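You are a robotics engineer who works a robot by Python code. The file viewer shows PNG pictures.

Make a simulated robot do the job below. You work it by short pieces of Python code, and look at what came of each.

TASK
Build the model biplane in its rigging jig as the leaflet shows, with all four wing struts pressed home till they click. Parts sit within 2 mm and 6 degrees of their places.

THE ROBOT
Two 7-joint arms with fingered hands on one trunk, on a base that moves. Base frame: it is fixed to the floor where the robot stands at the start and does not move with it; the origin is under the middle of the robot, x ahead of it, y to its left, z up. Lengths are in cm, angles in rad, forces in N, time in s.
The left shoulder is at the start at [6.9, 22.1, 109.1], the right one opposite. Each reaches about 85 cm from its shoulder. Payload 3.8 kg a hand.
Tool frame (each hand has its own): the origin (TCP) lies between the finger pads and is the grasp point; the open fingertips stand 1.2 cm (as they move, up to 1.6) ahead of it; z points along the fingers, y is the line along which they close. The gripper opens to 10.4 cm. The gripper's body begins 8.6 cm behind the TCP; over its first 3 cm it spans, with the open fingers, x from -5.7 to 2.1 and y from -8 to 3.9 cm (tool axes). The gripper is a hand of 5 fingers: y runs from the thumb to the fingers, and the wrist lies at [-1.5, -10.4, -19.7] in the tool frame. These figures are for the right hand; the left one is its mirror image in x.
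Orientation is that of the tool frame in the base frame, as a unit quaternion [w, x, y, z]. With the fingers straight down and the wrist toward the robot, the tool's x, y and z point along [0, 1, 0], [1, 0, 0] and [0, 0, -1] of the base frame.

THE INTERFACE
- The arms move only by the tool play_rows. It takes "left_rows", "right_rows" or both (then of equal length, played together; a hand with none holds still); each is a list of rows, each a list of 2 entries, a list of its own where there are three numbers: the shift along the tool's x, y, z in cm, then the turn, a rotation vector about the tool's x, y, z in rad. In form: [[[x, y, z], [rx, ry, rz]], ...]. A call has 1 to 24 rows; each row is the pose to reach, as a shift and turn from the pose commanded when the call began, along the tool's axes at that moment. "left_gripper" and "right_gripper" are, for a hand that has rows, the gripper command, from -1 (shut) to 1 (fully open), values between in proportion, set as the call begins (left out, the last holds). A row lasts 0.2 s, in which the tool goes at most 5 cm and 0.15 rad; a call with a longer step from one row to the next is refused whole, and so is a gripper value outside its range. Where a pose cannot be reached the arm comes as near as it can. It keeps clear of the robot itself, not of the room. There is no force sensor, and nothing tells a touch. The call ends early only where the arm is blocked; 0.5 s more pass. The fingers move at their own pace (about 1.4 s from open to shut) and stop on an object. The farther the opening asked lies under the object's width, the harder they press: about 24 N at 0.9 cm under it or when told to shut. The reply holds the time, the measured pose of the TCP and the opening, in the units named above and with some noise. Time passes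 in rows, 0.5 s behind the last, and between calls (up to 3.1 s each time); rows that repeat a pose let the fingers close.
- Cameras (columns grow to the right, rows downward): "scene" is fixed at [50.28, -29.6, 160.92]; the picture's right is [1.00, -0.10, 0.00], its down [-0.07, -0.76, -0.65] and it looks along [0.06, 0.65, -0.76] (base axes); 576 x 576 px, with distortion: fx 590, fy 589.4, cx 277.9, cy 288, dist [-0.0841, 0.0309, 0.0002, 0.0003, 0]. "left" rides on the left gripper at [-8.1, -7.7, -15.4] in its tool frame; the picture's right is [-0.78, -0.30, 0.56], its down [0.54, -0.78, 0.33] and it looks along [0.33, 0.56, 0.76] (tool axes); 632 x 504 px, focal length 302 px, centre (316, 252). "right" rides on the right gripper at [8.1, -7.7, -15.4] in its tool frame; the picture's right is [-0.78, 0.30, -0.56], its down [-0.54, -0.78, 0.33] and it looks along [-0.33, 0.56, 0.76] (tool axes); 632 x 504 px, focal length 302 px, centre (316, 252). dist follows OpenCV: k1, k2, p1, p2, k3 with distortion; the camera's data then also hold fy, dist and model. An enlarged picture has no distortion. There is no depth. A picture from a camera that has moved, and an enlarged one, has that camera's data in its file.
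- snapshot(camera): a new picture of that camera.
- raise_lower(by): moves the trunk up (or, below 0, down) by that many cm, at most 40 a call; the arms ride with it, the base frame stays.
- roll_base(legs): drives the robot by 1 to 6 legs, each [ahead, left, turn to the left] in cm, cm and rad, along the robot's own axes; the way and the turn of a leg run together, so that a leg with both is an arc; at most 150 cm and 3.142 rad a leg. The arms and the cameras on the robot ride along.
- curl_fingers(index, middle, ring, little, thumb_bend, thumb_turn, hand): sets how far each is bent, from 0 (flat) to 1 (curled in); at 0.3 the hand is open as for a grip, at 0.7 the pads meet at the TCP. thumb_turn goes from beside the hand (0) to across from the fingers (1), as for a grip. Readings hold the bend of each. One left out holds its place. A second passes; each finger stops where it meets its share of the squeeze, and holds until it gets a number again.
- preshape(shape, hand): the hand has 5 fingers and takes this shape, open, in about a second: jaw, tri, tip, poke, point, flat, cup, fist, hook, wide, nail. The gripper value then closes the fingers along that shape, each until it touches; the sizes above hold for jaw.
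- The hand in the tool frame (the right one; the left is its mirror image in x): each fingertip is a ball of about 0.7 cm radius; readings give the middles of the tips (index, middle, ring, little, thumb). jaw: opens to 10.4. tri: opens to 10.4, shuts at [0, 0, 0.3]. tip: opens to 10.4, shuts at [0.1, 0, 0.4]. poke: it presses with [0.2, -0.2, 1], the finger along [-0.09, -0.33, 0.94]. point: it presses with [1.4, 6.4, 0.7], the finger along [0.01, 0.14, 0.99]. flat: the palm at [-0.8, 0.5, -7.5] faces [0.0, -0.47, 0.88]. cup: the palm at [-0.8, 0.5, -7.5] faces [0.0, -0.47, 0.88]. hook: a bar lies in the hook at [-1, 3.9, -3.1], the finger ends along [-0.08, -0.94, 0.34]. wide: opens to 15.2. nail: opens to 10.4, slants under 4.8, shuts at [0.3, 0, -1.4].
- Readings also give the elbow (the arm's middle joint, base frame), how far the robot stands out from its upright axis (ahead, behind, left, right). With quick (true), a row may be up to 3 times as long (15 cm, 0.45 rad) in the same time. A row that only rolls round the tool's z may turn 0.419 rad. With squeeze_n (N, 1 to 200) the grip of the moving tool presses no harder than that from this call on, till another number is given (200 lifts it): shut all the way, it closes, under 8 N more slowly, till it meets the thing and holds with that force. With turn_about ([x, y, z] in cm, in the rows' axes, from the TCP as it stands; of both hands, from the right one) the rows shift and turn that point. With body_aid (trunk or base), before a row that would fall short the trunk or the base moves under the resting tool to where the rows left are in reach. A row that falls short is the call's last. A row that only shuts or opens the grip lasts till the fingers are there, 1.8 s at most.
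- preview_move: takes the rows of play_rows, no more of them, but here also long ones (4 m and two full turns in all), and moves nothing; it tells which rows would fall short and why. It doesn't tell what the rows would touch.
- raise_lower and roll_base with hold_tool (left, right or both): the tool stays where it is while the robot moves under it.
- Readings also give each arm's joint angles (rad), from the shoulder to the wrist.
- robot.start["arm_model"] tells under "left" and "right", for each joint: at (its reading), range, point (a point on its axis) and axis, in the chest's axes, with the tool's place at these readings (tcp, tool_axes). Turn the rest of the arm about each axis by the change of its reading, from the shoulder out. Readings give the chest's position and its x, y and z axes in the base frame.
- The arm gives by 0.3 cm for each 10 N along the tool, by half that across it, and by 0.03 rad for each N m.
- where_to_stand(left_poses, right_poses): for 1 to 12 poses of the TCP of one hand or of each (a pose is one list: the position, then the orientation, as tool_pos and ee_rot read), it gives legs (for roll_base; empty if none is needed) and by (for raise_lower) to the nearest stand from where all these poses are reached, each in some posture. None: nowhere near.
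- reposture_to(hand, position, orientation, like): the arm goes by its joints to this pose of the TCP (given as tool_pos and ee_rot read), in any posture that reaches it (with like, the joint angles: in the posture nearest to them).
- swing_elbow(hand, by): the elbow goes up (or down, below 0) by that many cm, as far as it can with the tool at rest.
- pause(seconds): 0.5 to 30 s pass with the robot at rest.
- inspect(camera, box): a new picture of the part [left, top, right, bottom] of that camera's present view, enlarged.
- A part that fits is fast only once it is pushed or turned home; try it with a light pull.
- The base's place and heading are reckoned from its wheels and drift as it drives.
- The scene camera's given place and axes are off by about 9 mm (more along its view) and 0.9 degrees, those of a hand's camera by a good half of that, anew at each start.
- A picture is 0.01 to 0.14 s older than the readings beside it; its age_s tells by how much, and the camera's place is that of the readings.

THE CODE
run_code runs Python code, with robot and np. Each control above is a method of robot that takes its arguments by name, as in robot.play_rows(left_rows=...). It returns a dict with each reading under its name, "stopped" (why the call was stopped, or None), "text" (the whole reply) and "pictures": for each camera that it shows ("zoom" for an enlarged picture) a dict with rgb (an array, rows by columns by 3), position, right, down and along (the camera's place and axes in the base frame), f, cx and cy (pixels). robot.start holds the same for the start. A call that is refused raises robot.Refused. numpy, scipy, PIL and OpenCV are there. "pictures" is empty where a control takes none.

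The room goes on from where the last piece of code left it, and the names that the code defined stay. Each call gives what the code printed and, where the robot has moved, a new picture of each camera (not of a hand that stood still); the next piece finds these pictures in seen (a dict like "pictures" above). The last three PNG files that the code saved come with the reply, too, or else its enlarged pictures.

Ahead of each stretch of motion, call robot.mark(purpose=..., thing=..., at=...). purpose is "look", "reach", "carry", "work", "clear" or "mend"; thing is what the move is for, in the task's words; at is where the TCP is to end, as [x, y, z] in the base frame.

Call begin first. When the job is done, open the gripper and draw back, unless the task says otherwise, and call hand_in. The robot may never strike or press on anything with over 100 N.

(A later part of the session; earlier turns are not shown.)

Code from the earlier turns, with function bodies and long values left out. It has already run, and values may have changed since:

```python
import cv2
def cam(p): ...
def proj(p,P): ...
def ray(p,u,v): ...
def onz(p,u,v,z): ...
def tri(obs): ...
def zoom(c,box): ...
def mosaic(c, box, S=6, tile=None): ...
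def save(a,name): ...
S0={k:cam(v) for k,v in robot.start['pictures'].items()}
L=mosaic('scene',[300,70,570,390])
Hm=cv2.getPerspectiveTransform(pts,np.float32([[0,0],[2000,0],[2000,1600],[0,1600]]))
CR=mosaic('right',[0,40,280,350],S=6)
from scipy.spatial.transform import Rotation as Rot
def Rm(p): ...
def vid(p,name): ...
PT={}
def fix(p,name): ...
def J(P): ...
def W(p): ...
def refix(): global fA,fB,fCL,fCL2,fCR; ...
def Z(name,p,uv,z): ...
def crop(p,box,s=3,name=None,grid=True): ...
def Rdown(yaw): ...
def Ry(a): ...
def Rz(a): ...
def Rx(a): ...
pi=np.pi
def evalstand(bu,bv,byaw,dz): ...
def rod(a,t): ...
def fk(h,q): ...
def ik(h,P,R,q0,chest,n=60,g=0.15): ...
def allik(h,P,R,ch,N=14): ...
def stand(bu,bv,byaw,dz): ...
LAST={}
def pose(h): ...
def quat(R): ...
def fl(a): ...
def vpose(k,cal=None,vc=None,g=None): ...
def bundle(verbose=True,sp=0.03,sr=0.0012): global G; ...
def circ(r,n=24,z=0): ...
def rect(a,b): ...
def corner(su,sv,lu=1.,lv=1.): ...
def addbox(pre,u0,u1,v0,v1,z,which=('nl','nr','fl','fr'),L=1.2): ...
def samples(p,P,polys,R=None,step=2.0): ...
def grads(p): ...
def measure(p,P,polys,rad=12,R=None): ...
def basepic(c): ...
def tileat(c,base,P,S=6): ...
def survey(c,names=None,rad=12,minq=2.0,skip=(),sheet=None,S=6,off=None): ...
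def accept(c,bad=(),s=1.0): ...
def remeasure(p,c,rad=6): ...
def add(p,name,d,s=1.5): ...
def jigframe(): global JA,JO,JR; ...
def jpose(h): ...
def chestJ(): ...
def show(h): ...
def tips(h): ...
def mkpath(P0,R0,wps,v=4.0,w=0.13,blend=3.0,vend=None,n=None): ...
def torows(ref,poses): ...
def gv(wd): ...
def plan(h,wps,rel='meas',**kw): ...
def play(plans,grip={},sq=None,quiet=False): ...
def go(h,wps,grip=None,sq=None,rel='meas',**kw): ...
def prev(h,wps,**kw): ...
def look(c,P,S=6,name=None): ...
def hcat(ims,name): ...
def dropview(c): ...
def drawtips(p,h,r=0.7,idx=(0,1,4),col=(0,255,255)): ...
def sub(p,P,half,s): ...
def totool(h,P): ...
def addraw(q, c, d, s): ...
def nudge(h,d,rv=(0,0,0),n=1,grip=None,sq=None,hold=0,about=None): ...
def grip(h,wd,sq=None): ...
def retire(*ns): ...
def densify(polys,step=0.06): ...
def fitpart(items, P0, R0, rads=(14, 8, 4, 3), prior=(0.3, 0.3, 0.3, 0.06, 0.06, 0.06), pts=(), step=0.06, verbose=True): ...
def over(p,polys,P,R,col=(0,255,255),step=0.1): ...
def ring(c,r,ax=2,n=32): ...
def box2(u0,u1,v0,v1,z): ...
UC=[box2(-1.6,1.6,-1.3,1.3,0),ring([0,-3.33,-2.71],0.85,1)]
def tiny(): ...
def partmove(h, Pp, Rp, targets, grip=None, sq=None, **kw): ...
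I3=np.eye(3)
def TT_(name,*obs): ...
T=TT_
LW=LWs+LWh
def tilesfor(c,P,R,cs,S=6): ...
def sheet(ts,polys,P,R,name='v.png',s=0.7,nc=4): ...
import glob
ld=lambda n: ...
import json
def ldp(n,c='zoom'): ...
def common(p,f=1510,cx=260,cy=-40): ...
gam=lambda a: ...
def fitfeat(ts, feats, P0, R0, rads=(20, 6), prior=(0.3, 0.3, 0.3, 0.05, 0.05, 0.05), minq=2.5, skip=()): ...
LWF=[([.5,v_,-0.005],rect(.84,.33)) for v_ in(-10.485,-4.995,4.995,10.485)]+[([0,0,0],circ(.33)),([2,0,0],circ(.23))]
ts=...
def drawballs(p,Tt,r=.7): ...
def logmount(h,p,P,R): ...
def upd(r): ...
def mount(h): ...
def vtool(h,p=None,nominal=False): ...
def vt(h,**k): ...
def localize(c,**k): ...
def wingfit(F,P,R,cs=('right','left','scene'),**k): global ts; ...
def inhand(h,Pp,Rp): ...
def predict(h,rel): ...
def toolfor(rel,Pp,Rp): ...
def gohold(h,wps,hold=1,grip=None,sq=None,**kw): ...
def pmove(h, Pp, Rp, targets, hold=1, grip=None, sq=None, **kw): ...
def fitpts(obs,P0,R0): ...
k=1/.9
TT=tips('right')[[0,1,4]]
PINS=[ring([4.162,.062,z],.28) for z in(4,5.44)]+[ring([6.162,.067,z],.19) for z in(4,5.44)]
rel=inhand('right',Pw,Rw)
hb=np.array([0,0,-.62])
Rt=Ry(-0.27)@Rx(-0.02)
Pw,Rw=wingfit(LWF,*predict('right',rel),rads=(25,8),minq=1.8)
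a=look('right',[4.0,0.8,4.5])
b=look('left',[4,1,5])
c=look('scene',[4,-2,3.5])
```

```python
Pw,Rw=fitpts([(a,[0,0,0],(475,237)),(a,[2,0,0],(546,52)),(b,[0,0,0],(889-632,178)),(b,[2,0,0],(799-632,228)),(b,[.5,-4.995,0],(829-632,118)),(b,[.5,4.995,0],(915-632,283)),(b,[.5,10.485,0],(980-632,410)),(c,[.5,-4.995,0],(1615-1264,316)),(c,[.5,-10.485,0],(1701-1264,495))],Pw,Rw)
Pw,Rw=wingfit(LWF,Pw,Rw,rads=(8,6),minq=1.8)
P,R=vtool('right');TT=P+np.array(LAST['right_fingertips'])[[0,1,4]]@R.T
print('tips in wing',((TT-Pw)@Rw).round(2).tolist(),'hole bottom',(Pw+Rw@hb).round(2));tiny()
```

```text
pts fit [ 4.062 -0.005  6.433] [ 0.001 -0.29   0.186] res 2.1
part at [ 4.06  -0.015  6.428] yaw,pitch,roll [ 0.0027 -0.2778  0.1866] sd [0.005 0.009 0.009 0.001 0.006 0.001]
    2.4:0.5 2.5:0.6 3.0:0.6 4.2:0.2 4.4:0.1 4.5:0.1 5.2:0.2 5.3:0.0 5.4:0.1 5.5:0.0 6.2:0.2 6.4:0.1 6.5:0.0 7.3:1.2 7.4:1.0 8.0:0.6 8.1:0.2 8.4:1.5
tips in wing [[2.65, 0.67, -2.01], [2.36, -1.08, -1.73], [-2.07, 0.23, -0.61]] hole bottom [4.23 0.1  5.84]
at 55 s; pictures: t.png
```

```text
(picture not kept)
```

```python
h0=Pw+Rw@hb;rel=inhand('right',Pw,Rw);Rt=Rw@Rx(-0.065)
r=pmove('right',Pw,Rw,[(np.array([4.18,.08,5.26])-Rt@hb,Rt)],n=4)
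P,R=vt('right');localize('left')
Pw,Rw=wingfit(LWF,*predict('right',rel),rads=(30,8),minq=1.8)
TT=P+np.array(LAST['right_fingertips'])[[0,1,4]]@R.T
print('tips in wing',((TT-Pw)@Rw).round(2).tolist(),'hole bottom',(Pw+Rw@hb).round(2))
def three(polys,Pp,Rp,at=([4.0,0.8,4.5],[4,1,5],[4,-2,3.5]),extra=None):
    global a,b,c
    a=look('right',at[0]);b=look('left',at[1]);c=look('scene',at[2])
    hcat([over(over({**x,'rgb':gam(x['rgb'])},extra,[0,0,0],I3,col=(255,0,0)) if extra else {**x,'rgb':gam(x['rgb'])},polys,Pp,Rp,col=(0,0,255)) for x in(a,b,c)],'v.png')
three(LW,Pw,Rw,extra=PINS)
```

```text
right J [4.93  0.221 5.139] yaw -0.0718 z [ 0.0464  0.0456 -0.9979] w 3.14 q [1.223, 0.576, -1.435, 1.991, 0.496, -1.497, 1.487] t 55.7
   rows 5 meas-cmd [-0.017  0.109  0.081] [0.0036 0.0006 0.003 ]
right located on 15 of 36 rms 0.31;    vision TCP [4.889 0.117 5.169] z [ 0.0477  0.0445 -0.9979] tips [[7.03, 0.98, 4.86], [6.74, -0.8, 4.83], [2.12, 0.36, 4.84]]
left located on 16 of 38 rms 0.24; part at [3.955 0.016 6.013] yaw,pitch,roll [ 0.012  -0.269   0.1336] sd [0.004 0.005 0.007 0.001 0.006 0.001]
    0.3:0.4 1.2:1.4 2.4:0.3 2.5:0.1 3.0:0.2 4.0:0.7 4.1:0.2 4.4:0.3 4.5:0.3 5.2:0.3 5.3:0.2 5.4:0.3 5.5:0.3 6.0:0.6 6.1:0.2 6.2:0.3 6.4:0.3 6.5:0.4 7.3:0.8 7.4:1.4 8.0:0.8 8.1:0.7 8.4:1.3 8.5:4.3
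tips in wing [[2.67, 0.66, -2.04], [2.36, -1.09, -1.75], [-2.08, 0.27, -0.69]] hole bottom [4.12 0.1  5.42]
at 56 s; pictures: scene, right, v.png
```

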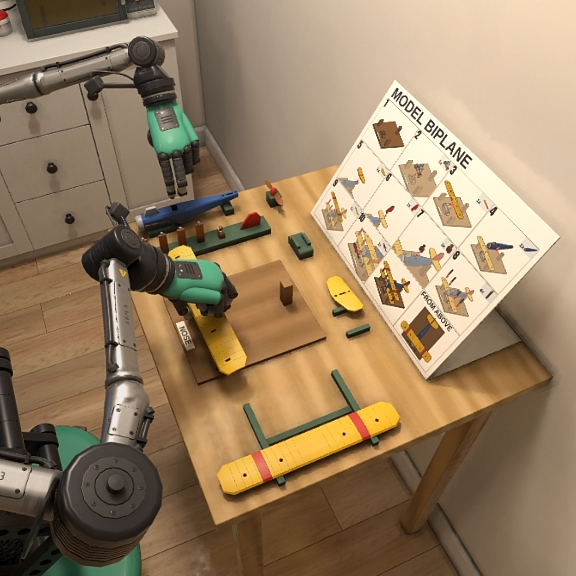

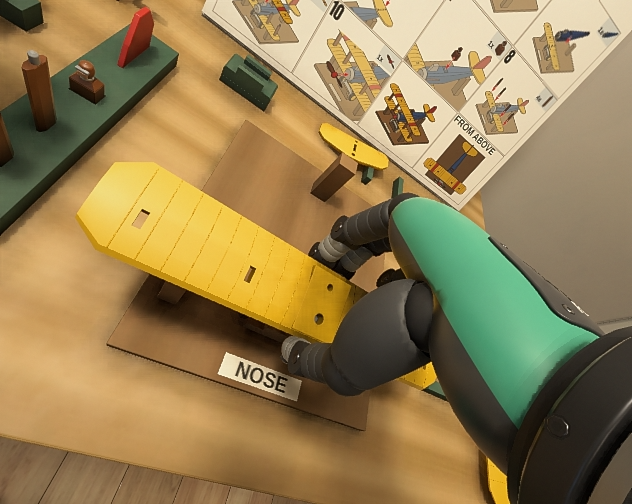

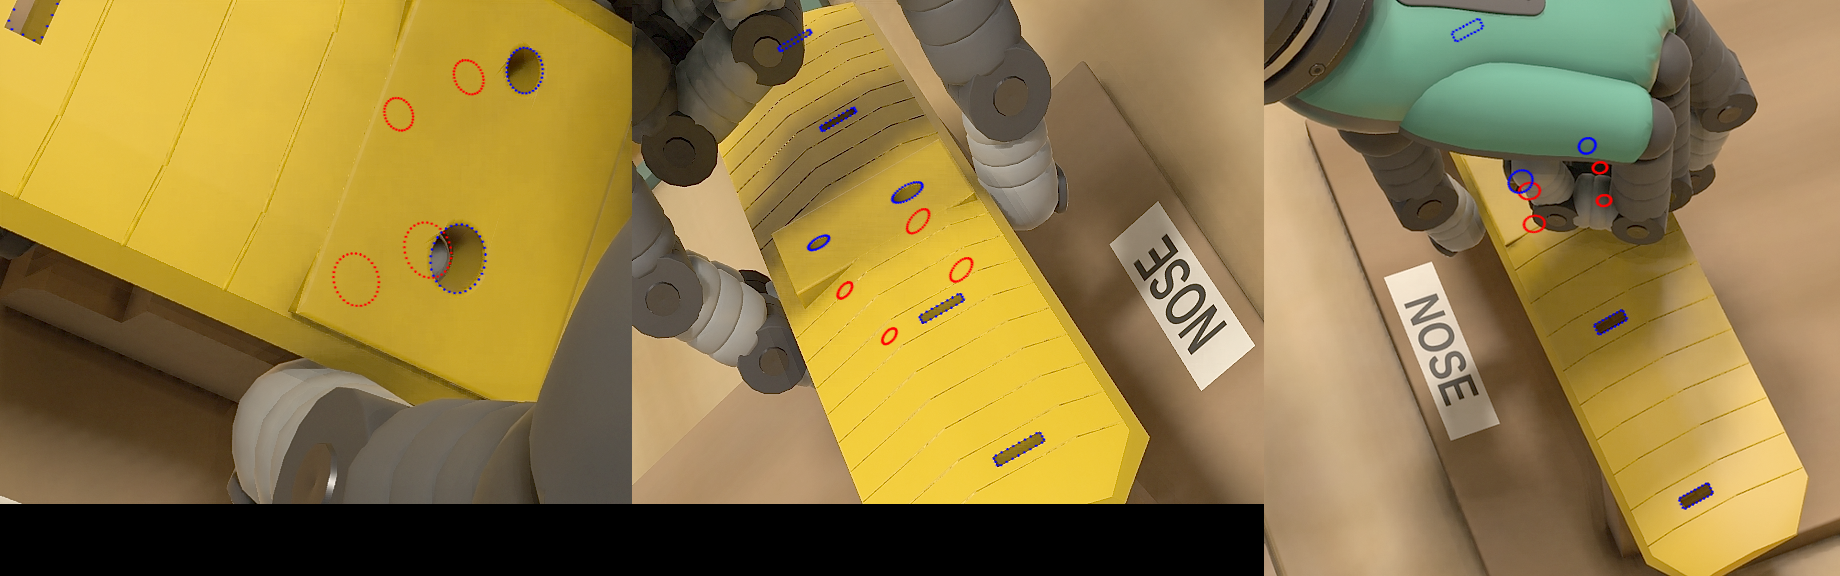

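```python
print(LAST['right_bend'])
upd(robot.curl_fingers(index=0.48,middle=0.48,hand='right'));print(LAST['right_bend'],LAST['right_fingertips'])
P,R=vt('right');localize('left')
three(LW,[4.16,.07,4.59],I3,extra=PINS)
```

```text
[0.6, 0.61, 0.96, 0.97, 0.56, 1.0]
[0.52, 0.54, 0.96, 0.97, 0.56, 1.0] [[0.91, 3.07, 0.43], [-0.82, 2.81, 0.3], [-2.5, -0.64, -5.74], [-3.59, -0.82, -6.33], [0.03, -2.79, 0.21]]
right located on 5 of 36 rms 0.37;    vision TCP [4.968 0.146 5.193] z [ 0.0472  0.0434 -0.9979] tips [[8.11, 0.86, 4.94], [7.73, -0.85, 4.98], [2.2, 0.38, 4.86]]
left located on 17 of 38 rms 0.3;
at 58 s; pictures: scene, right, v.png
```

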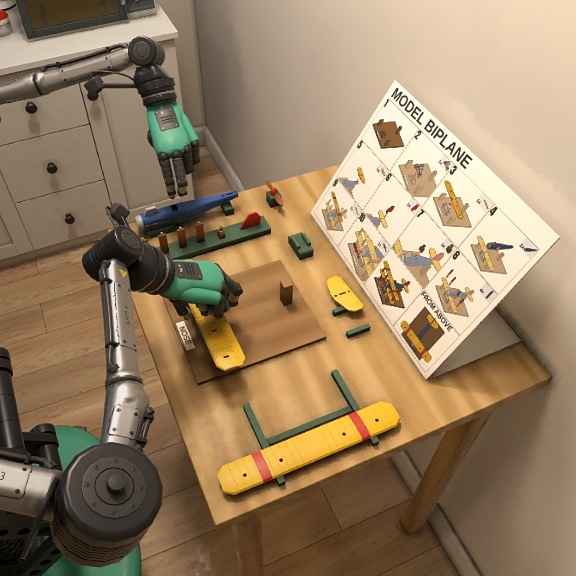

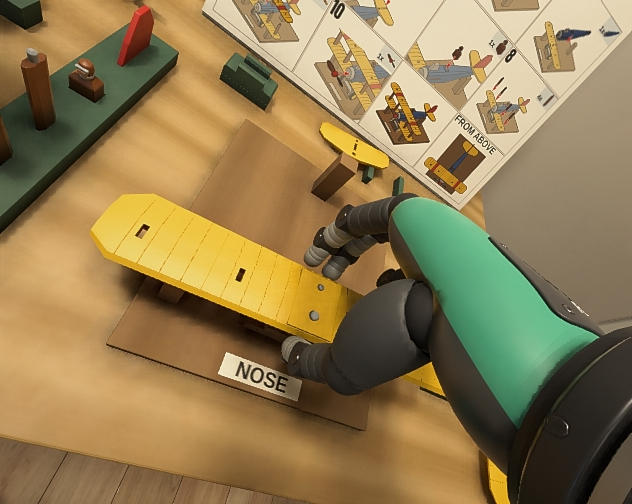

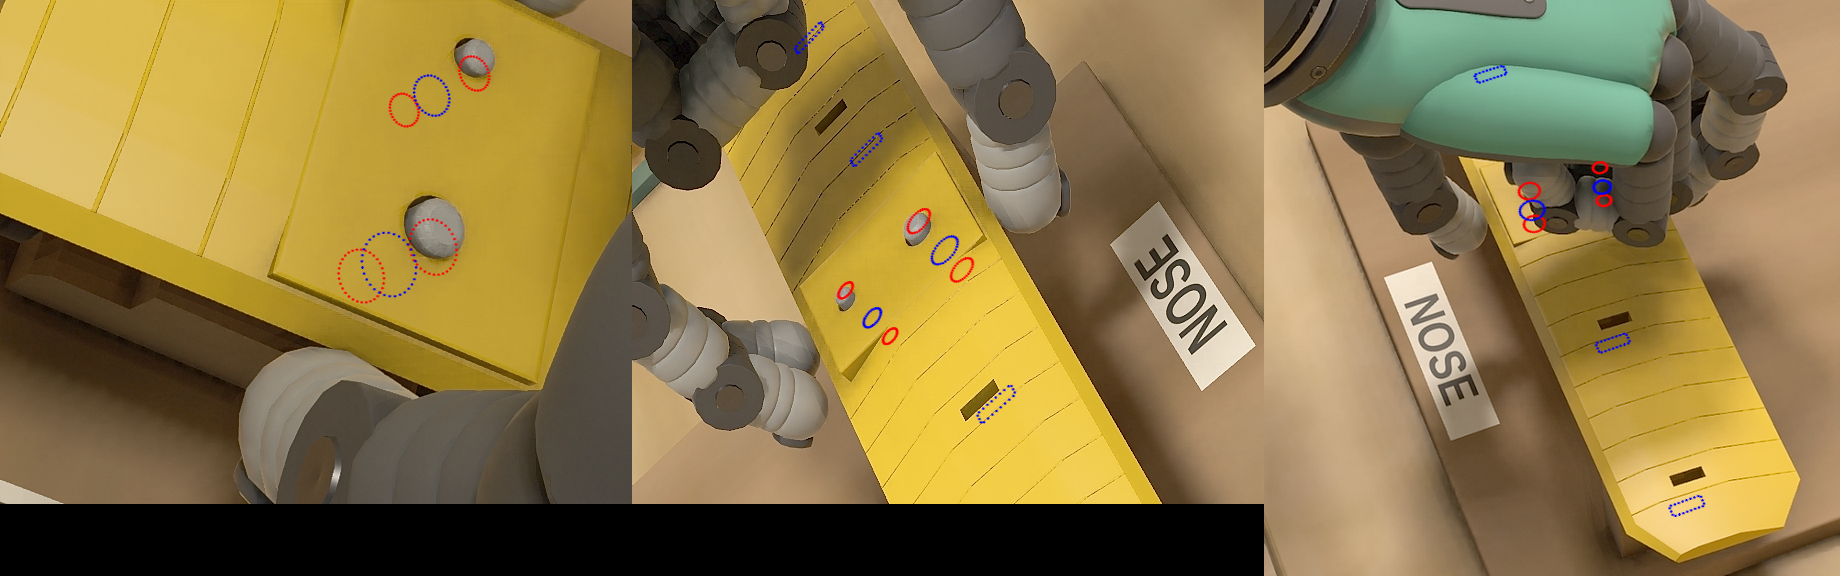

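```python
robot.mark(purpose='clear',thing='lower wing',at=fl(W([5,0.1,8])))
grip('right',6.2)
r=gohold('right',[([5.1,0.1,8.0],Rdown(0))],v=2)
P,R=vt('right');localize('left')
Pw,Rw=wingfit(LWF,[4.16,.07,4.6],I3,rads=(25,8),minq=1.8)
three(LW,Pw,Rw,extra=PINS)
```

```text
right J [4.845 0.186 5.109] yaw -0.0718 z [ 0.0453  0.0473 -0.9979] w 6.06 q [1.222, 0.576, -1.435, 1.99, 0.494, -1.496, 1.487] t 58.3
   tips [[0.85, 3.76, 0.35], [-0.92, 3.8, 0.35], [0.04, -3.88, 0.29]]
right J [5.083 0.044 8.019] yaw -0.0011 z [-0.0016 -0.0012 -1.    ] w 6.07 q [1.283, 0.567, -1.384, 1.983, 0.621, -1.538, 1.358] t 59.2
   rows 3 meas-cmd [-0.017 -0.056  0.019] [-0.0012  0.0016 -0.0011]
right located on 15 of 36 rms 0.51;    vision TCP [ 5.11  -0.027  8.087] z [ 0.0027 -0.0035 -1.    ] tips [[8.87, 0.82, 7.74], [8.91, -0.95, 7.75], [1.23, 0.02, 7.79]]
left located on 17 of 38 rms 0.25; part at [4.209 0.027 4.583] yaw,pitch,roll [-0.0182  0.0047 -0.0004] sd [0.005 0.007 0.01  0.001 0.008 0.001]
    0.3:2.5 1.2:0.4 2.4:0.6 2.5:0.7 4.0:0.2 4.1:0.2 4.4:0.2 5.2:0.1 5.3:0.3 5.5:0.0 6.1:0.2 6.2:0.1 6.4:0.2 6.5:0.0 7.2:0.6 7.4:0.6 7.5:0.6 8.0:0.7 8.1:0.4 8.4:0.6 8.5:0.6
at 59 s; pictures: scene, right, v.png
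```

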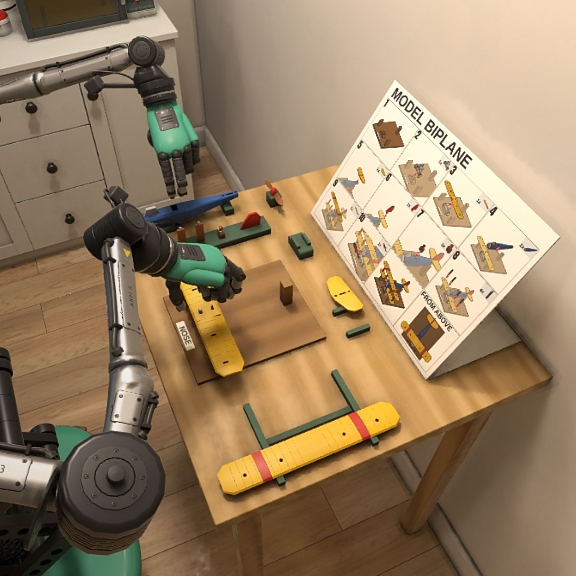

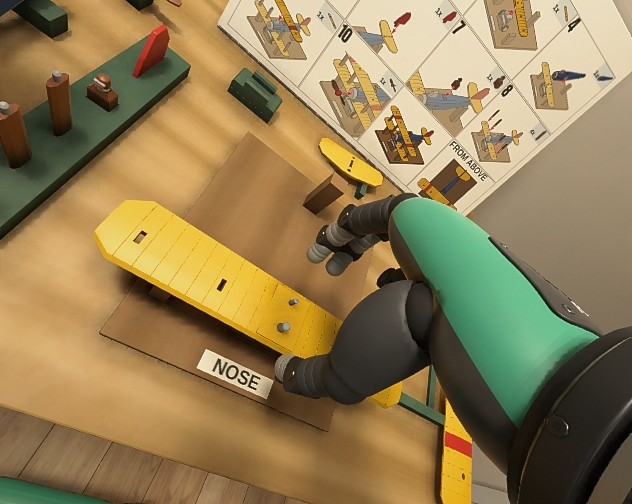

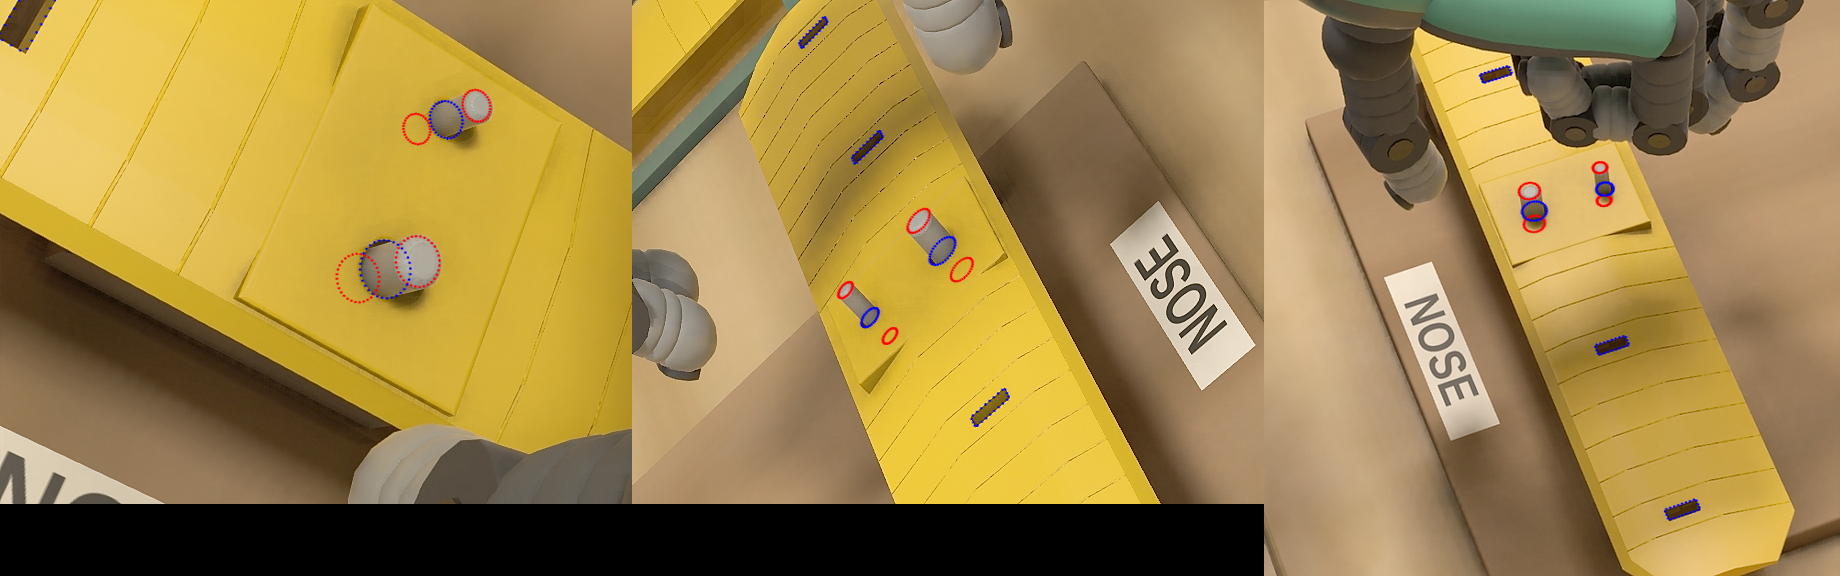

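```python
PW,RW=Pw.copy(),Rw.copy()
bundle(verbose=False);refix()
# top view from the right camera's first view and from the scene
src=np.float32([(1242,206),(1434,312),(1351,521),(1164,431)])
S_=45;dst=np.float32([(18.87*0+6,1.5),(18.87+6,1.5),(18.87+6,23.85),(6,23.85)])*S_
top1=cv2.warpPerspective(CR['rgb'],cv2.getPerspectiveTransform(src,dst),(1400,1120),flags=cv2.INTER_CUBIC)
src2=np.float32([(1585,1203),(1856,1206),(1856,1562),(1585,1559)])
top2=cv2.warpPerspective(L['rgb'],cv2.getPerspectiveTransform(src2,dst)@Hm,(1400,1120),flags=cv2.INTER_CUBIC)
hcat([gam(top1[:,420:1000]),gam(top2[:,250:1150])],'v.png')
Fl=mosaic('left',[285,255,475,385],S=6);Fl=fix(Fl,'left');save(Fl,'l.png')
```

```text
at 59 s; pictures: v.png, l.png
```

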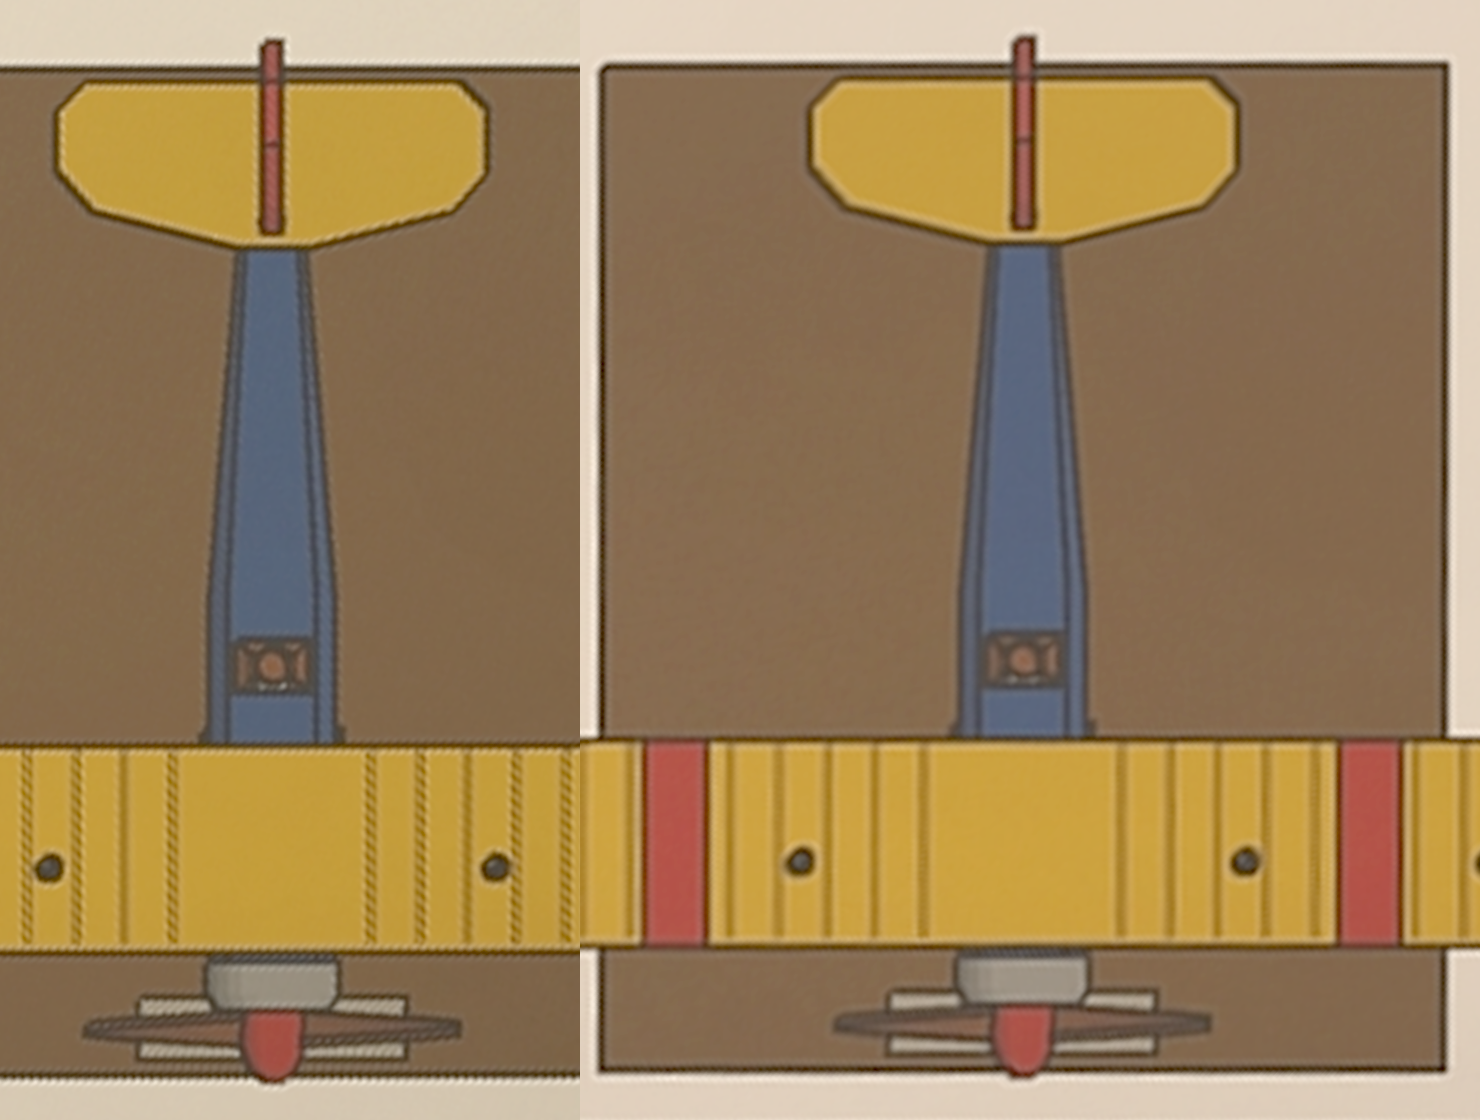

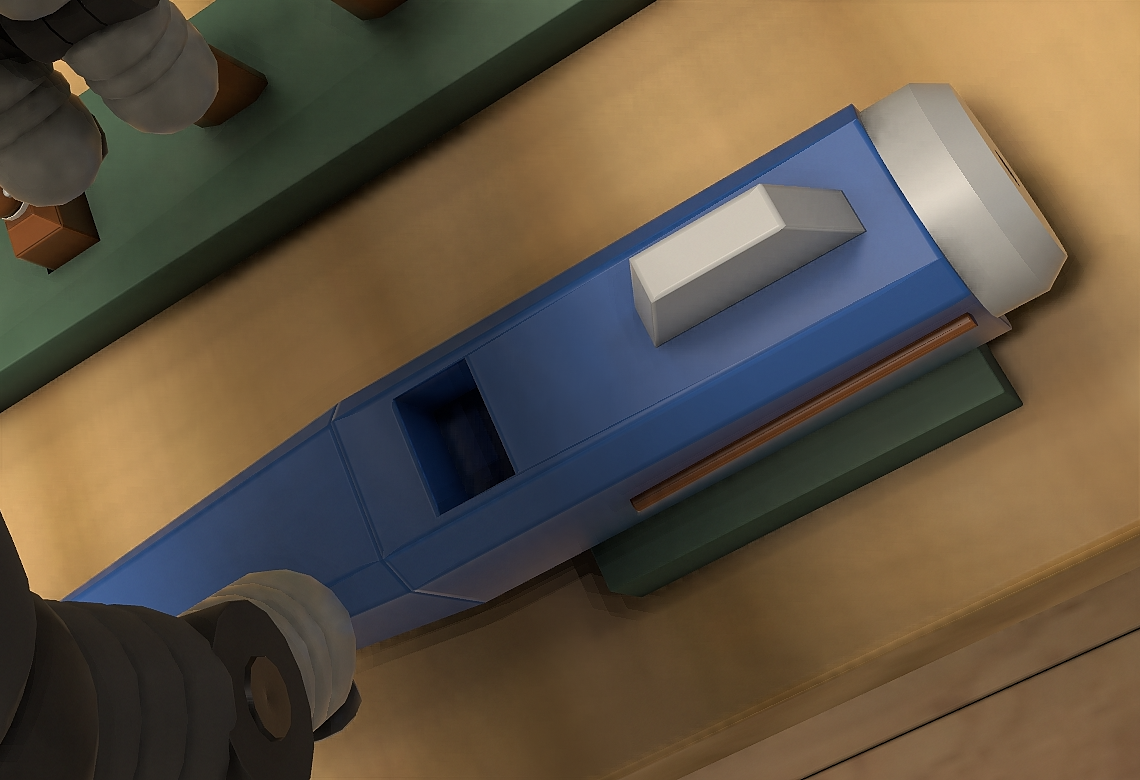

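```python
a2=crop(fA,[130,160,790,620],2);c4=crop(fCL,[170,640,920,1320],2)
pit=[T('nl',a2,(456,223),c4,(484,891),Fl,(516,474)),T('fl',a2,(527,203),c4,(432,817),Fl,(440,515)),T('fr',a2,(560,270),c4,(513,733),Fl,(393,399)),T('nr',a2,(487,289),c4,(568,805),Fl,(467,356))];print(np.mean(pit,0))
T('pyl top nl',a2,(154,252),c4,(669,1171),Fl,(783,227));T('fl',a2,(270,223),c4,(584,1048),Fl,(653,302));T('fr',c4,(612,1012),Fl,(629,259));T('nr',a2,(162,276),c4,(697,1135),Fl,(761,184));print()
T('pyl bot nl',a2,(135,334),c4,(754,1204),Fl,(866,231));T('nr',a2,(147,358),c4,(782,1172),Fl,(842,191));T('fr',a2,(328,307),c4,(643,980));print()
T('top kink r',a2,(622,256),c4,(479,671),Fl,(333,421));T('top kink l',a2,(588,183),c4,(386,771),Fl,(383,559));T('sh kink r',a2,(634,296),c4,(516,652),Fl,(337,404));T('bot kink r',a2,(651,405),c4,(598,664));print()
T('top front r',a2,(121,400),c4,(848,1175),Fl,(857,119));T('sh front r',a2,(133,437),c4,(889,1155),Fl,(852,104));T('bot front r',a2,(157,548),c4,(962,1156));print()
T('nose hole',a2,(49,438),c4,(901,1302),Fl,(1009,168));T('tail kink top r',a2,(1075,134),c4,(188,296));T('tail kink top l',a2,(1055,89),c4,(139,349));print()
T('slot nl',a2,(1130,84),c4,(118,280));T('slot fl',a2,(1207,63),c4,(72,218));T('slot fr',a2,(1215,77),c4,(87,203));T('slot nr',a2,(1137,99),c4,(133,265));print()
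T('pinB',a2,(1093,89),c4,(136,299));T('pinS',a2,(1243,49),c4,(55,184));T('tail top r',a2,(1271,62),c4,(72,149));print()
T('tblock nr',a2,(1125,286),c4,(319,251));T('tblock fr',a2,(1225,259),c4,(263,175));T('fblock nr',a2,(201,567),c4,(974,1087));T('fblock fr',a2,(560,462),c4,(704,731));tiny()
```

```text
nl [ 7.43 27.84  3.38] e 0.01; fl [ 8.64 27.83  3.41] e 0.03; fr [ 8.63 26.14  3.39] e 0.01; nr [ 7.4  26.13  3.39] e 0.03; [ 8.0247 26.9867  3.3916]
pyl top nl [ 2.62 27.29  4.95] e 0.03; fl [ 4.44 27.29  4.9 ] e 0.02; fr [ 4.46 26.69  4.94] e 0.01; nr [ 2.62 26.7   4.96] e 0.04; 
pyl bot nl [ 2.05 27.28  3.42] e 0.02; nr [ 2.07 26.71  3.41] e 0.01; fr [ 5.   26.7   3.43] e 0.0; 
top kink r [ 9.59 26.    3.43] e 0.02; top kink l [ 9.66 27.99  3.35] e 0.03; sh kink r [ 9.63 25.6   2.91] e 0.03; bot kink r [ 9.61 25.57  0.58] e 0.0; 
top front r [ 1.46 26.    3.38] e 0.02; sh front r [ 1.44 25.61  2.9 ] e 0.02; bot front r [ 1.46 25.77  0.35] e 0.01; 
nose hole [ 0.34 27.01  2.05] e 0.03; tail kink top r [17.36 26.33  3.07] e 0.03; tail kink top l [17.44 27.51  3.03] e 0.01; 
slot nl [18.59 27.16  3.  ] e 0.01; slot fl [19.96 27.15  3.03] e 0.02; slot fr [19.96 26.82  2.98] e 0.01; slot nr [18.59 26.82  2.96] e 0.01; 
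pinB [17.91 26.97  3.3 ] e 0.0; pinS [20.52 26.98  3.24] e 0.01; tail top r [20.76 26.42  3.26] e 0.06; 
tblock nr [17.58 25.04  0.73] e 0.0; tblock fr [19.31 25.02  0.7 ] e 0.01; fblock nr [ 1.96 25.05  0.36] e 0.02; fblock fr [ 7.86 24.96  0.49] e 0.04;
at 59 s; pictures: t.png
```

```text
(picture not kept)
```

```python
ta=look('right',[28.8,-2.6,0.2]);tb=look('scene',[28.8,-2.6,0.2]);tc=look('left',[28.8,-2.6,0.2])
hcat([crop(ta,[100,60,540,440],2),crop(fA,[1280,680,1540,940],3)],'v.png')
tpi=[f for f in sorted(glob.glob('pics/2[0-3]*_zoom.json')) if abs(json.load(open(f))['position'][2]-108.2)<1.5]
print([(f[5:8],json.load(open(f))['cx'],json.load(open(f))['cy']) for f in tpi])
```

```text
[('200', -305.0, -486.0), ('201', -965.0, 336.0), ('202', 109.0, -312.0), ('203', 187.0, -96.0), ('227', 361.0, 168.0), ('229', 247.0, -414.0)]
at 59 s; pictures: v.png
```

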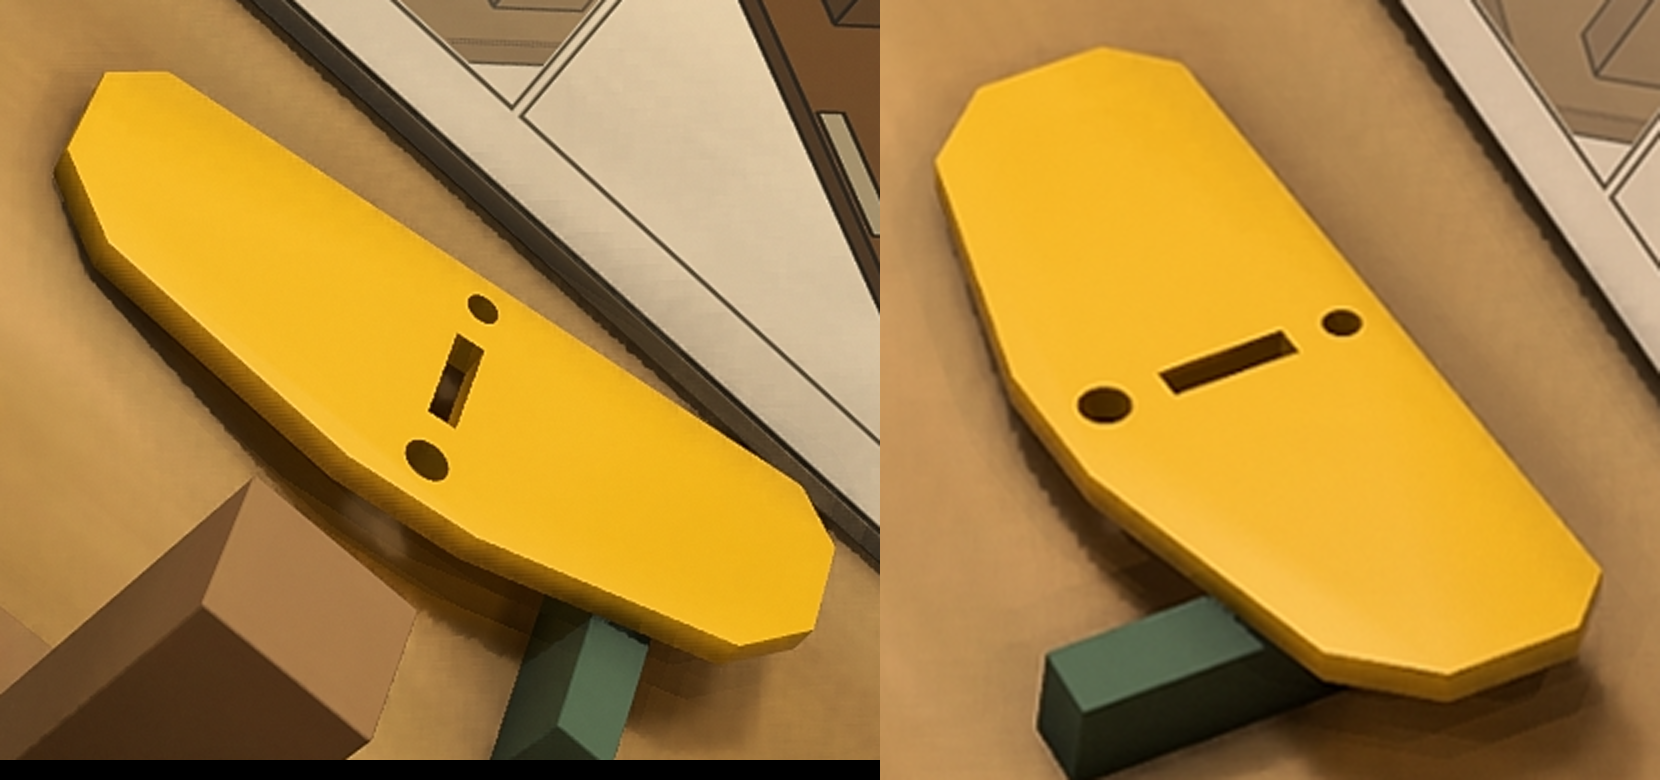

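```python
t1=crop(ta,[100,60,540,440],2);t2=crop(fA,[1280,680,1540,940],3)
A1=[(333,453),(478,538),(740,647),(811,630),(834,545),(803,487),(168,72),(105,72),(68,151),(107,241)]
A2=[(1013,376),(1092,472),(1327,653),(1451,674),(1580,626),(1602,573),(1184,62),(1103,46),(978,88),(936,160)]
TO=np.array([T(str(i),t1,p,t2,(q[0]-880,q[1])) for i,(p,q) in enumerate(zip(A1,A2))]);print()
T('bot',t1,(716,664),t2,(1322-880,682));T('bot',t1,(797,651),t2,(1449-880,700));print(J(PT['tpB']),J(PT['tpS']))
sc=fix(S0['scene'],'scene')
def armpx(h,P,R):
    q,e,m,el=ik(h,np.array(P,float),R,LAST[h+'_joint angles'],chestJ(),g=0.03);cp,cR=chestJ();pts=cp+fk(h,q)[2]@cR.T
    return proj(sc,[W(pts[3]),W(pts[5]),W(np.array(P)+R@mount(h)[0]),W(P)]).round(0).tolist()
print('fuselage px',proj(sc,[W([1.5,0,7]),W([10,0,8]),W([21,0,8])]).round(0).tolist())
print('now',armpx('right',[5.1,0,8],Rdown(0)))
for P_,y_ in(([28.7,-2.6,8],0),([28.7,-4,6],.5),([27,-8,7],.3),([28,-6,7],.6)): print(P_,y_,armpx('right',P_,Rdown(y_)))
tiny()
```

```text
0 [27.13 -1.73  0.04] e 0.02; 1 [27.07 -3.42  0.48] e 0.04; 2 [27.88 -6.58  0.97] e 0.03; 3 [28.78 -7.34  1.08] e 0.03; 4 [30.17 -7.32  1.1 ] e 0.02; 5 [30.72 -6.78  1.01] e 0.02; 6 [30.74  1.5  -0.38] e 0.04; 7 [30.15  2.09 -0.47] e 0.03; 8 [28.73  2.08 -0.45] e 0.03; 9 [27.87  1.32 -0.34] e 0.02; 
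bot [27.87 -6.6   0.58] e 0.01; bot [28.74 -7.43  0.79] e 0.04; [27.6277 -2.633   0.3881] [30.2303 -2.634   0.3837]
fuselage px [[183.0, 308.0], [233.0, 288.0], [296.0, 267.0]]
now [[110.0, 491.0], [116.0, 232.0], [125.0, 205.0], [204.0, 297.0]]
[28.7, -2.6, 8] 0 [[113.0, 357.0], [295.0, 195.0], [284.0, 173.0], [345.0, 264.0]]
[28.7, -4, 6] 0.5 [[116.0, 371.0], [329.0, 232.0], [282.0, 214.0], [348.0, 278.0]]
[27, -8, 7] 0.3 [[119.0, 426.0], [318.0, 244.0], [283.0, 219.0], [351.0, 295.0]]
[28, -6, 7] 0.6 [[119.0, 390.0], [339.0, 241.0], [285.0, 224.0], [351.0, 284.0]]
at 59 s; pictures: t.png
```

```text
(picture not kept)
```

```python
def campx(h,P,R,X):
    t,Rc=mount(h);C=np.array(P)+R@t;q=(np.array(X,float)-C)@(R@Rc);return (q[:,:2]/q[:,2:]*302.3+[316,252]).round(0).tolist(),np.linalg.norm(q,axis=1).round(0).tolist()
for P_,y_ in(([12,-18,13],1.57),([16,-19,9],1.3),([14,-19,7],1.3),([17,-18,7],1.57),([13,-20,7],1.0)):
    print(P_,y_,armpx('right',P_,Rdown(y_)),campx('right',P_,Rdown(y_),[[1.5,0,7],[10,0,8],[21,0,8]]))
tiny()
```

```text
[12, -18, 13] 1.57 [[77.0, 558.0], [356.0, 317.0], [258.0, 352.0], [293.0, 353.0]] ([[254.0, 109.0], [326.0, 158.0], [397.0, 218.0]], [34.0, 33.0, 37.0])
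[16, -19, 9] 1.3 [[85.0, 550.0], [366.0, 344.0], [272.0, 356.0], [321.0, 364.0]] ([[156.0, 14.0], [268.0, 72.0], [367.0, 136.0]], [30.0, 30.0, 33.0])
[14, -19, 7] 1.3 [[72.0, 575.0], [348.0, 361.0], [256.0, 372.0], [308.0, 377.0]] ([[191.0, 7.0], [301.0, 67.0], [396.0, 134.0]], [29.0, 29.0, 33.0])
[17, -18, 7] 1.57 [[109.0, 488.0], [390.0, 336.0], [299.0, 367.0], [323.0, 364.0]] ([[230.0, 11.0], [322.0, 80.0], [409.0, 162.0]], [31.0, 30.0, 32.0])
[13, -20, 7] 1.0 [[40.0, 624.0], [314.0, 375.0], [231.0, 363.0], [304.0, 385.0]] ([[100.0, -14.0], [244.0, 35.0], [355.0, 87.0]], [27.0, 28.0, 33.0])
at 59 s; pictures: t.png
```

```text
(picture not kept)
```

```python
def vplan(h,wps,hold=1,**kw):
    P,R=vtool(h);ref=(W(P),JR@R);ps=mkpath(ref[0],ref[1],[(W(a_),JR@b_) for a_,b_ in wps],**kw);return ref,ps+[ps[-1]]*hold
def vgo(h,wps,grip=None,sq=None,**kw): return play({h:vplan(h,wps,**kw)},{h:grip},sq)
robot.mark(purpose='reach',thing='fuselage',at=fl(W([8.3,26.85,2.1])))
pr=vplan('right',[([7,-4,11],Rdown(0.3)),([15,-18,11],Rdown(1.4))],blend=2.5,hold=0)
pl=vplan('left',[([8.3,26.85,6.5],Rdown(-pi/2)),([8.3,26.85,2.1],Rdown(-pi/2))],n=len(pr[1])-2,blend=1.5)
r=play({'left':pl,'right':pr},{'left':4.6,'right':5.0})
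vt('left');vt('right')
pa=look('right',[5.1,0,5]);pb=look('scene',[5.1,0,5]);pc=look('left',[8.3,27,2],S=3.5)
hcat([pa,pb,pc],'v.png')
```

```text
left J [ 7.987 26.984  2.136] yaw -1.5736 z [-0.0033  0.0046 -1.    ] w 4.7 q [0.904, 0.81, -0.757, 1.335, 1.655, -1.45, -1.307] t 62.2
   rows 13 meas-cmd [-0.018  0.072  0.147] [ 0.0007 -0.0022 -0.0009]
right J [ 15.031 -17.793  10.876] yaw 1.401 z [ 0.0034  0.0053 -1.    ] w 4.98 q [1.354, 0.778, -1.175, 1.211, 1.861, -1.3, -1.072] t 62.2
   rows 13 meas-cmd [0.045 0.057 0.027] [ 0.0032 -0.0035 -0.0005]
left located on 19 of 37 rms 0.45;    vision TCP [ 8.037 26.867  2.082] z [-0.0035  0.0019 -1.    ] tips [[7.14, 23.87, 1.73], [8.79, 23.73, 1.71], [8.01, 29.94, 1.71]]
right located on 18 of 35 rms 0.26;    vision TCP [ 15.035 -17.862  10.841] z [ 0.0063  0.0084 -0.9999] tips [[14.67, -14.58, 10.45], [16.47, -14.87, 10.45], [14.44, -21.08, 10.56]]
at 62 s; pictures: scene, right, left, v.png
```

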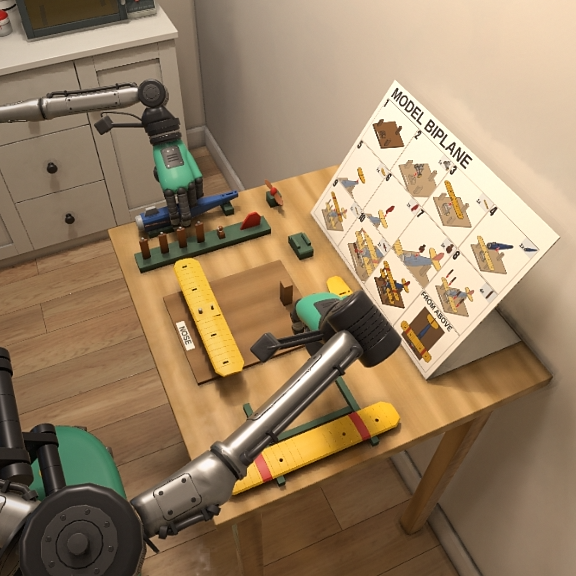

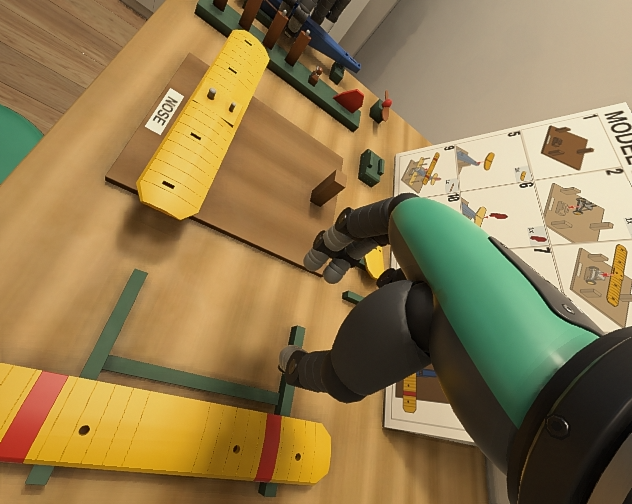

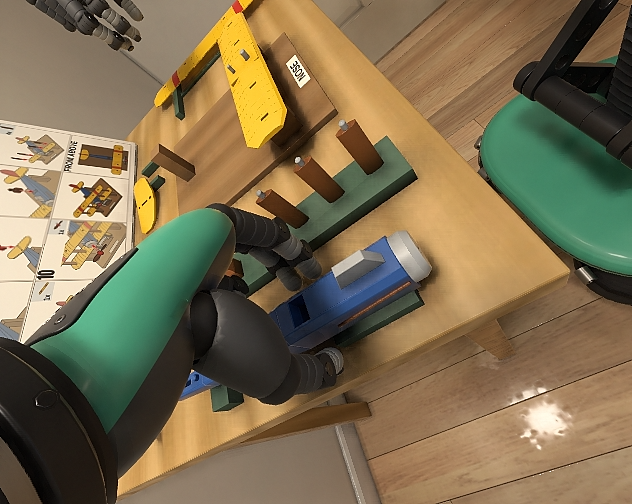

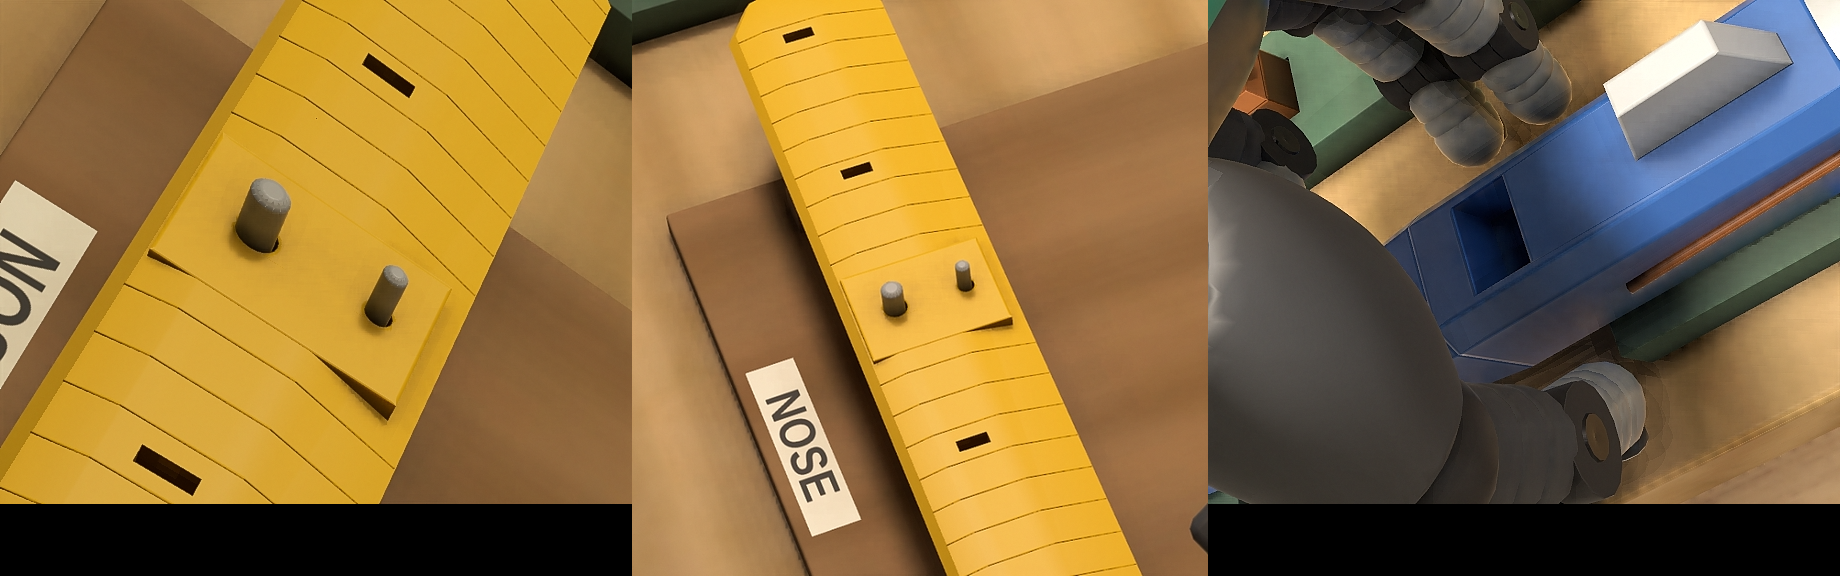

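```python
pB=T('pinB',pa,(267,190),pb,(260,288));pS=T('pinS',pa,(395,275),pb,(330,266));print()
FUs={'pit':[box2(4.39,5.61,-.85,.85,3.03)],'pyl':[box2(-.41,1.42,-.295,.295,4.58)],
 'slot':[box2(15.56,16.93,-.17,.17,2.64)]}
FUF=[([5,0,3.03],rect(1.22,1.70)),([.505,0,4.58],rect(1.83,.59)),([16.245,0,2.64],rect(1.37,.34)),
     ([-.97,.29,3.05],[np.array([[1.5,0,0],[0,0,0],[0,-.58,0]])]),([-.97,-.29,3.05],[np.array([[1.5,0,0],[0,0,0],[0,.58,0]])])]
FU=FUs['pit']+FUs['pyl']+FUs['slot']+[ring([-2.69,0,1.69],.2,0)]
def fusfit(P,R,cs=('left','right','scene'),**k):
    global ts
    ts=[]
    for c_ in cs: ts+=tilesfor(c_,P,R,{'scene':[[2,0,3],[16,0,2.6]],'left':[[0,0,3.8],[5,0,3],[16,0,2.6]],'right':[[2,0,3.5],[16,0,2.6]]}[c_])
    return fitfeat(ts,FUF,P,R,**k)
Pf,Rf=fitfeat([fA,fCL,Fl],FUF,[3.03,26.99,.36],I3,rads=(8,6),minq=1.8)
grip('left',0,10)
robot.mark(purpose='carry',thing='fuselage',at=fl(W([9.15,-0.1,6.3])))
rel=inhand('left',Pf,Rf)
nudge('left',[0,0,2.0],n=2,hold=1)
vt('left');localize('right')
Pf,Rf=fusfit(*predict('left',rel),cs=('left','scene'),rads=(25,8),minq=1.8)
print(rel[0].round(2),inhand('left',Pf,Rf)[0].round(2))
sheet(ts,FU,Pf,Rf,s=.6,nc=5)
```

```text
pinB [ 4.14 -0.12  5.57] e 0.03; pinS [ 6.15 -0.03  5.44] e 0.0; 
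part at [ 3.025 27.075  0.35 ] yaw,pitch,roll [-0.0036 -0.0015  0.0144] sd [0.014 0.063 0.029 0.019 0.003 0.002]
    0.0:0.4 0.1:0.6 0.2:0.2 1.0:1.1 1.1:0.8 1.2:0.3 1.3:0.8 2.0:3.5 2.4:0.5
left J [ 7.997 26.981  2.116] yaw -1.5736 z [-0.0033  0.0046 -1.    ] w 2.23 q [0.904, 0.81, -0.757, 1.333, 1.655, -1.449, -1.309] t 63.9
   tips [[-0.88, 1.66, 0.46], [0.83, 1.74, 0.37], [-0.05, -2.02, 0.33]]
left J [ 8.061 26.823  3.956] yaw -1.5736 z [-0.0033  0.0046 -1.    ] w 2.19 q [0.925, 0.82, -0.745, 1.36, 1.662, -1.478, -1.276] t 64.8
   rows 3 meas-cmd [ 0.051 -0.09  -0.033] [ 0.0007 -0.0022 -0.0009]
left located on 20 of 37 rms 0.54;    vision TCP [ 8.103 26.865  4.034] z [-0.002   0.0025 -1.    ] tips [[7.22, 25.21, 3.57], [8.93, 25.12, 3.66], [8.06, 28.89, 3.71]]
right located on 17 of 35 rms 0.26; part at [ 3.083 27.235  2.318] yaw,pitch,roll [-0.033   0.0084  0.0173] sd [0.013 0.035 0.028 0.008 0.002 0.001]
    0.1:0.4 0.3:1.0 0.4:0.7 1.0:2.2 2.2:0.1 3.1:1.0 4.2:0.6
[-5.04 -0.16  1.78] [-5.02 -0.36  1.73]
at 65 s; pictures: scene, left, v.png
```

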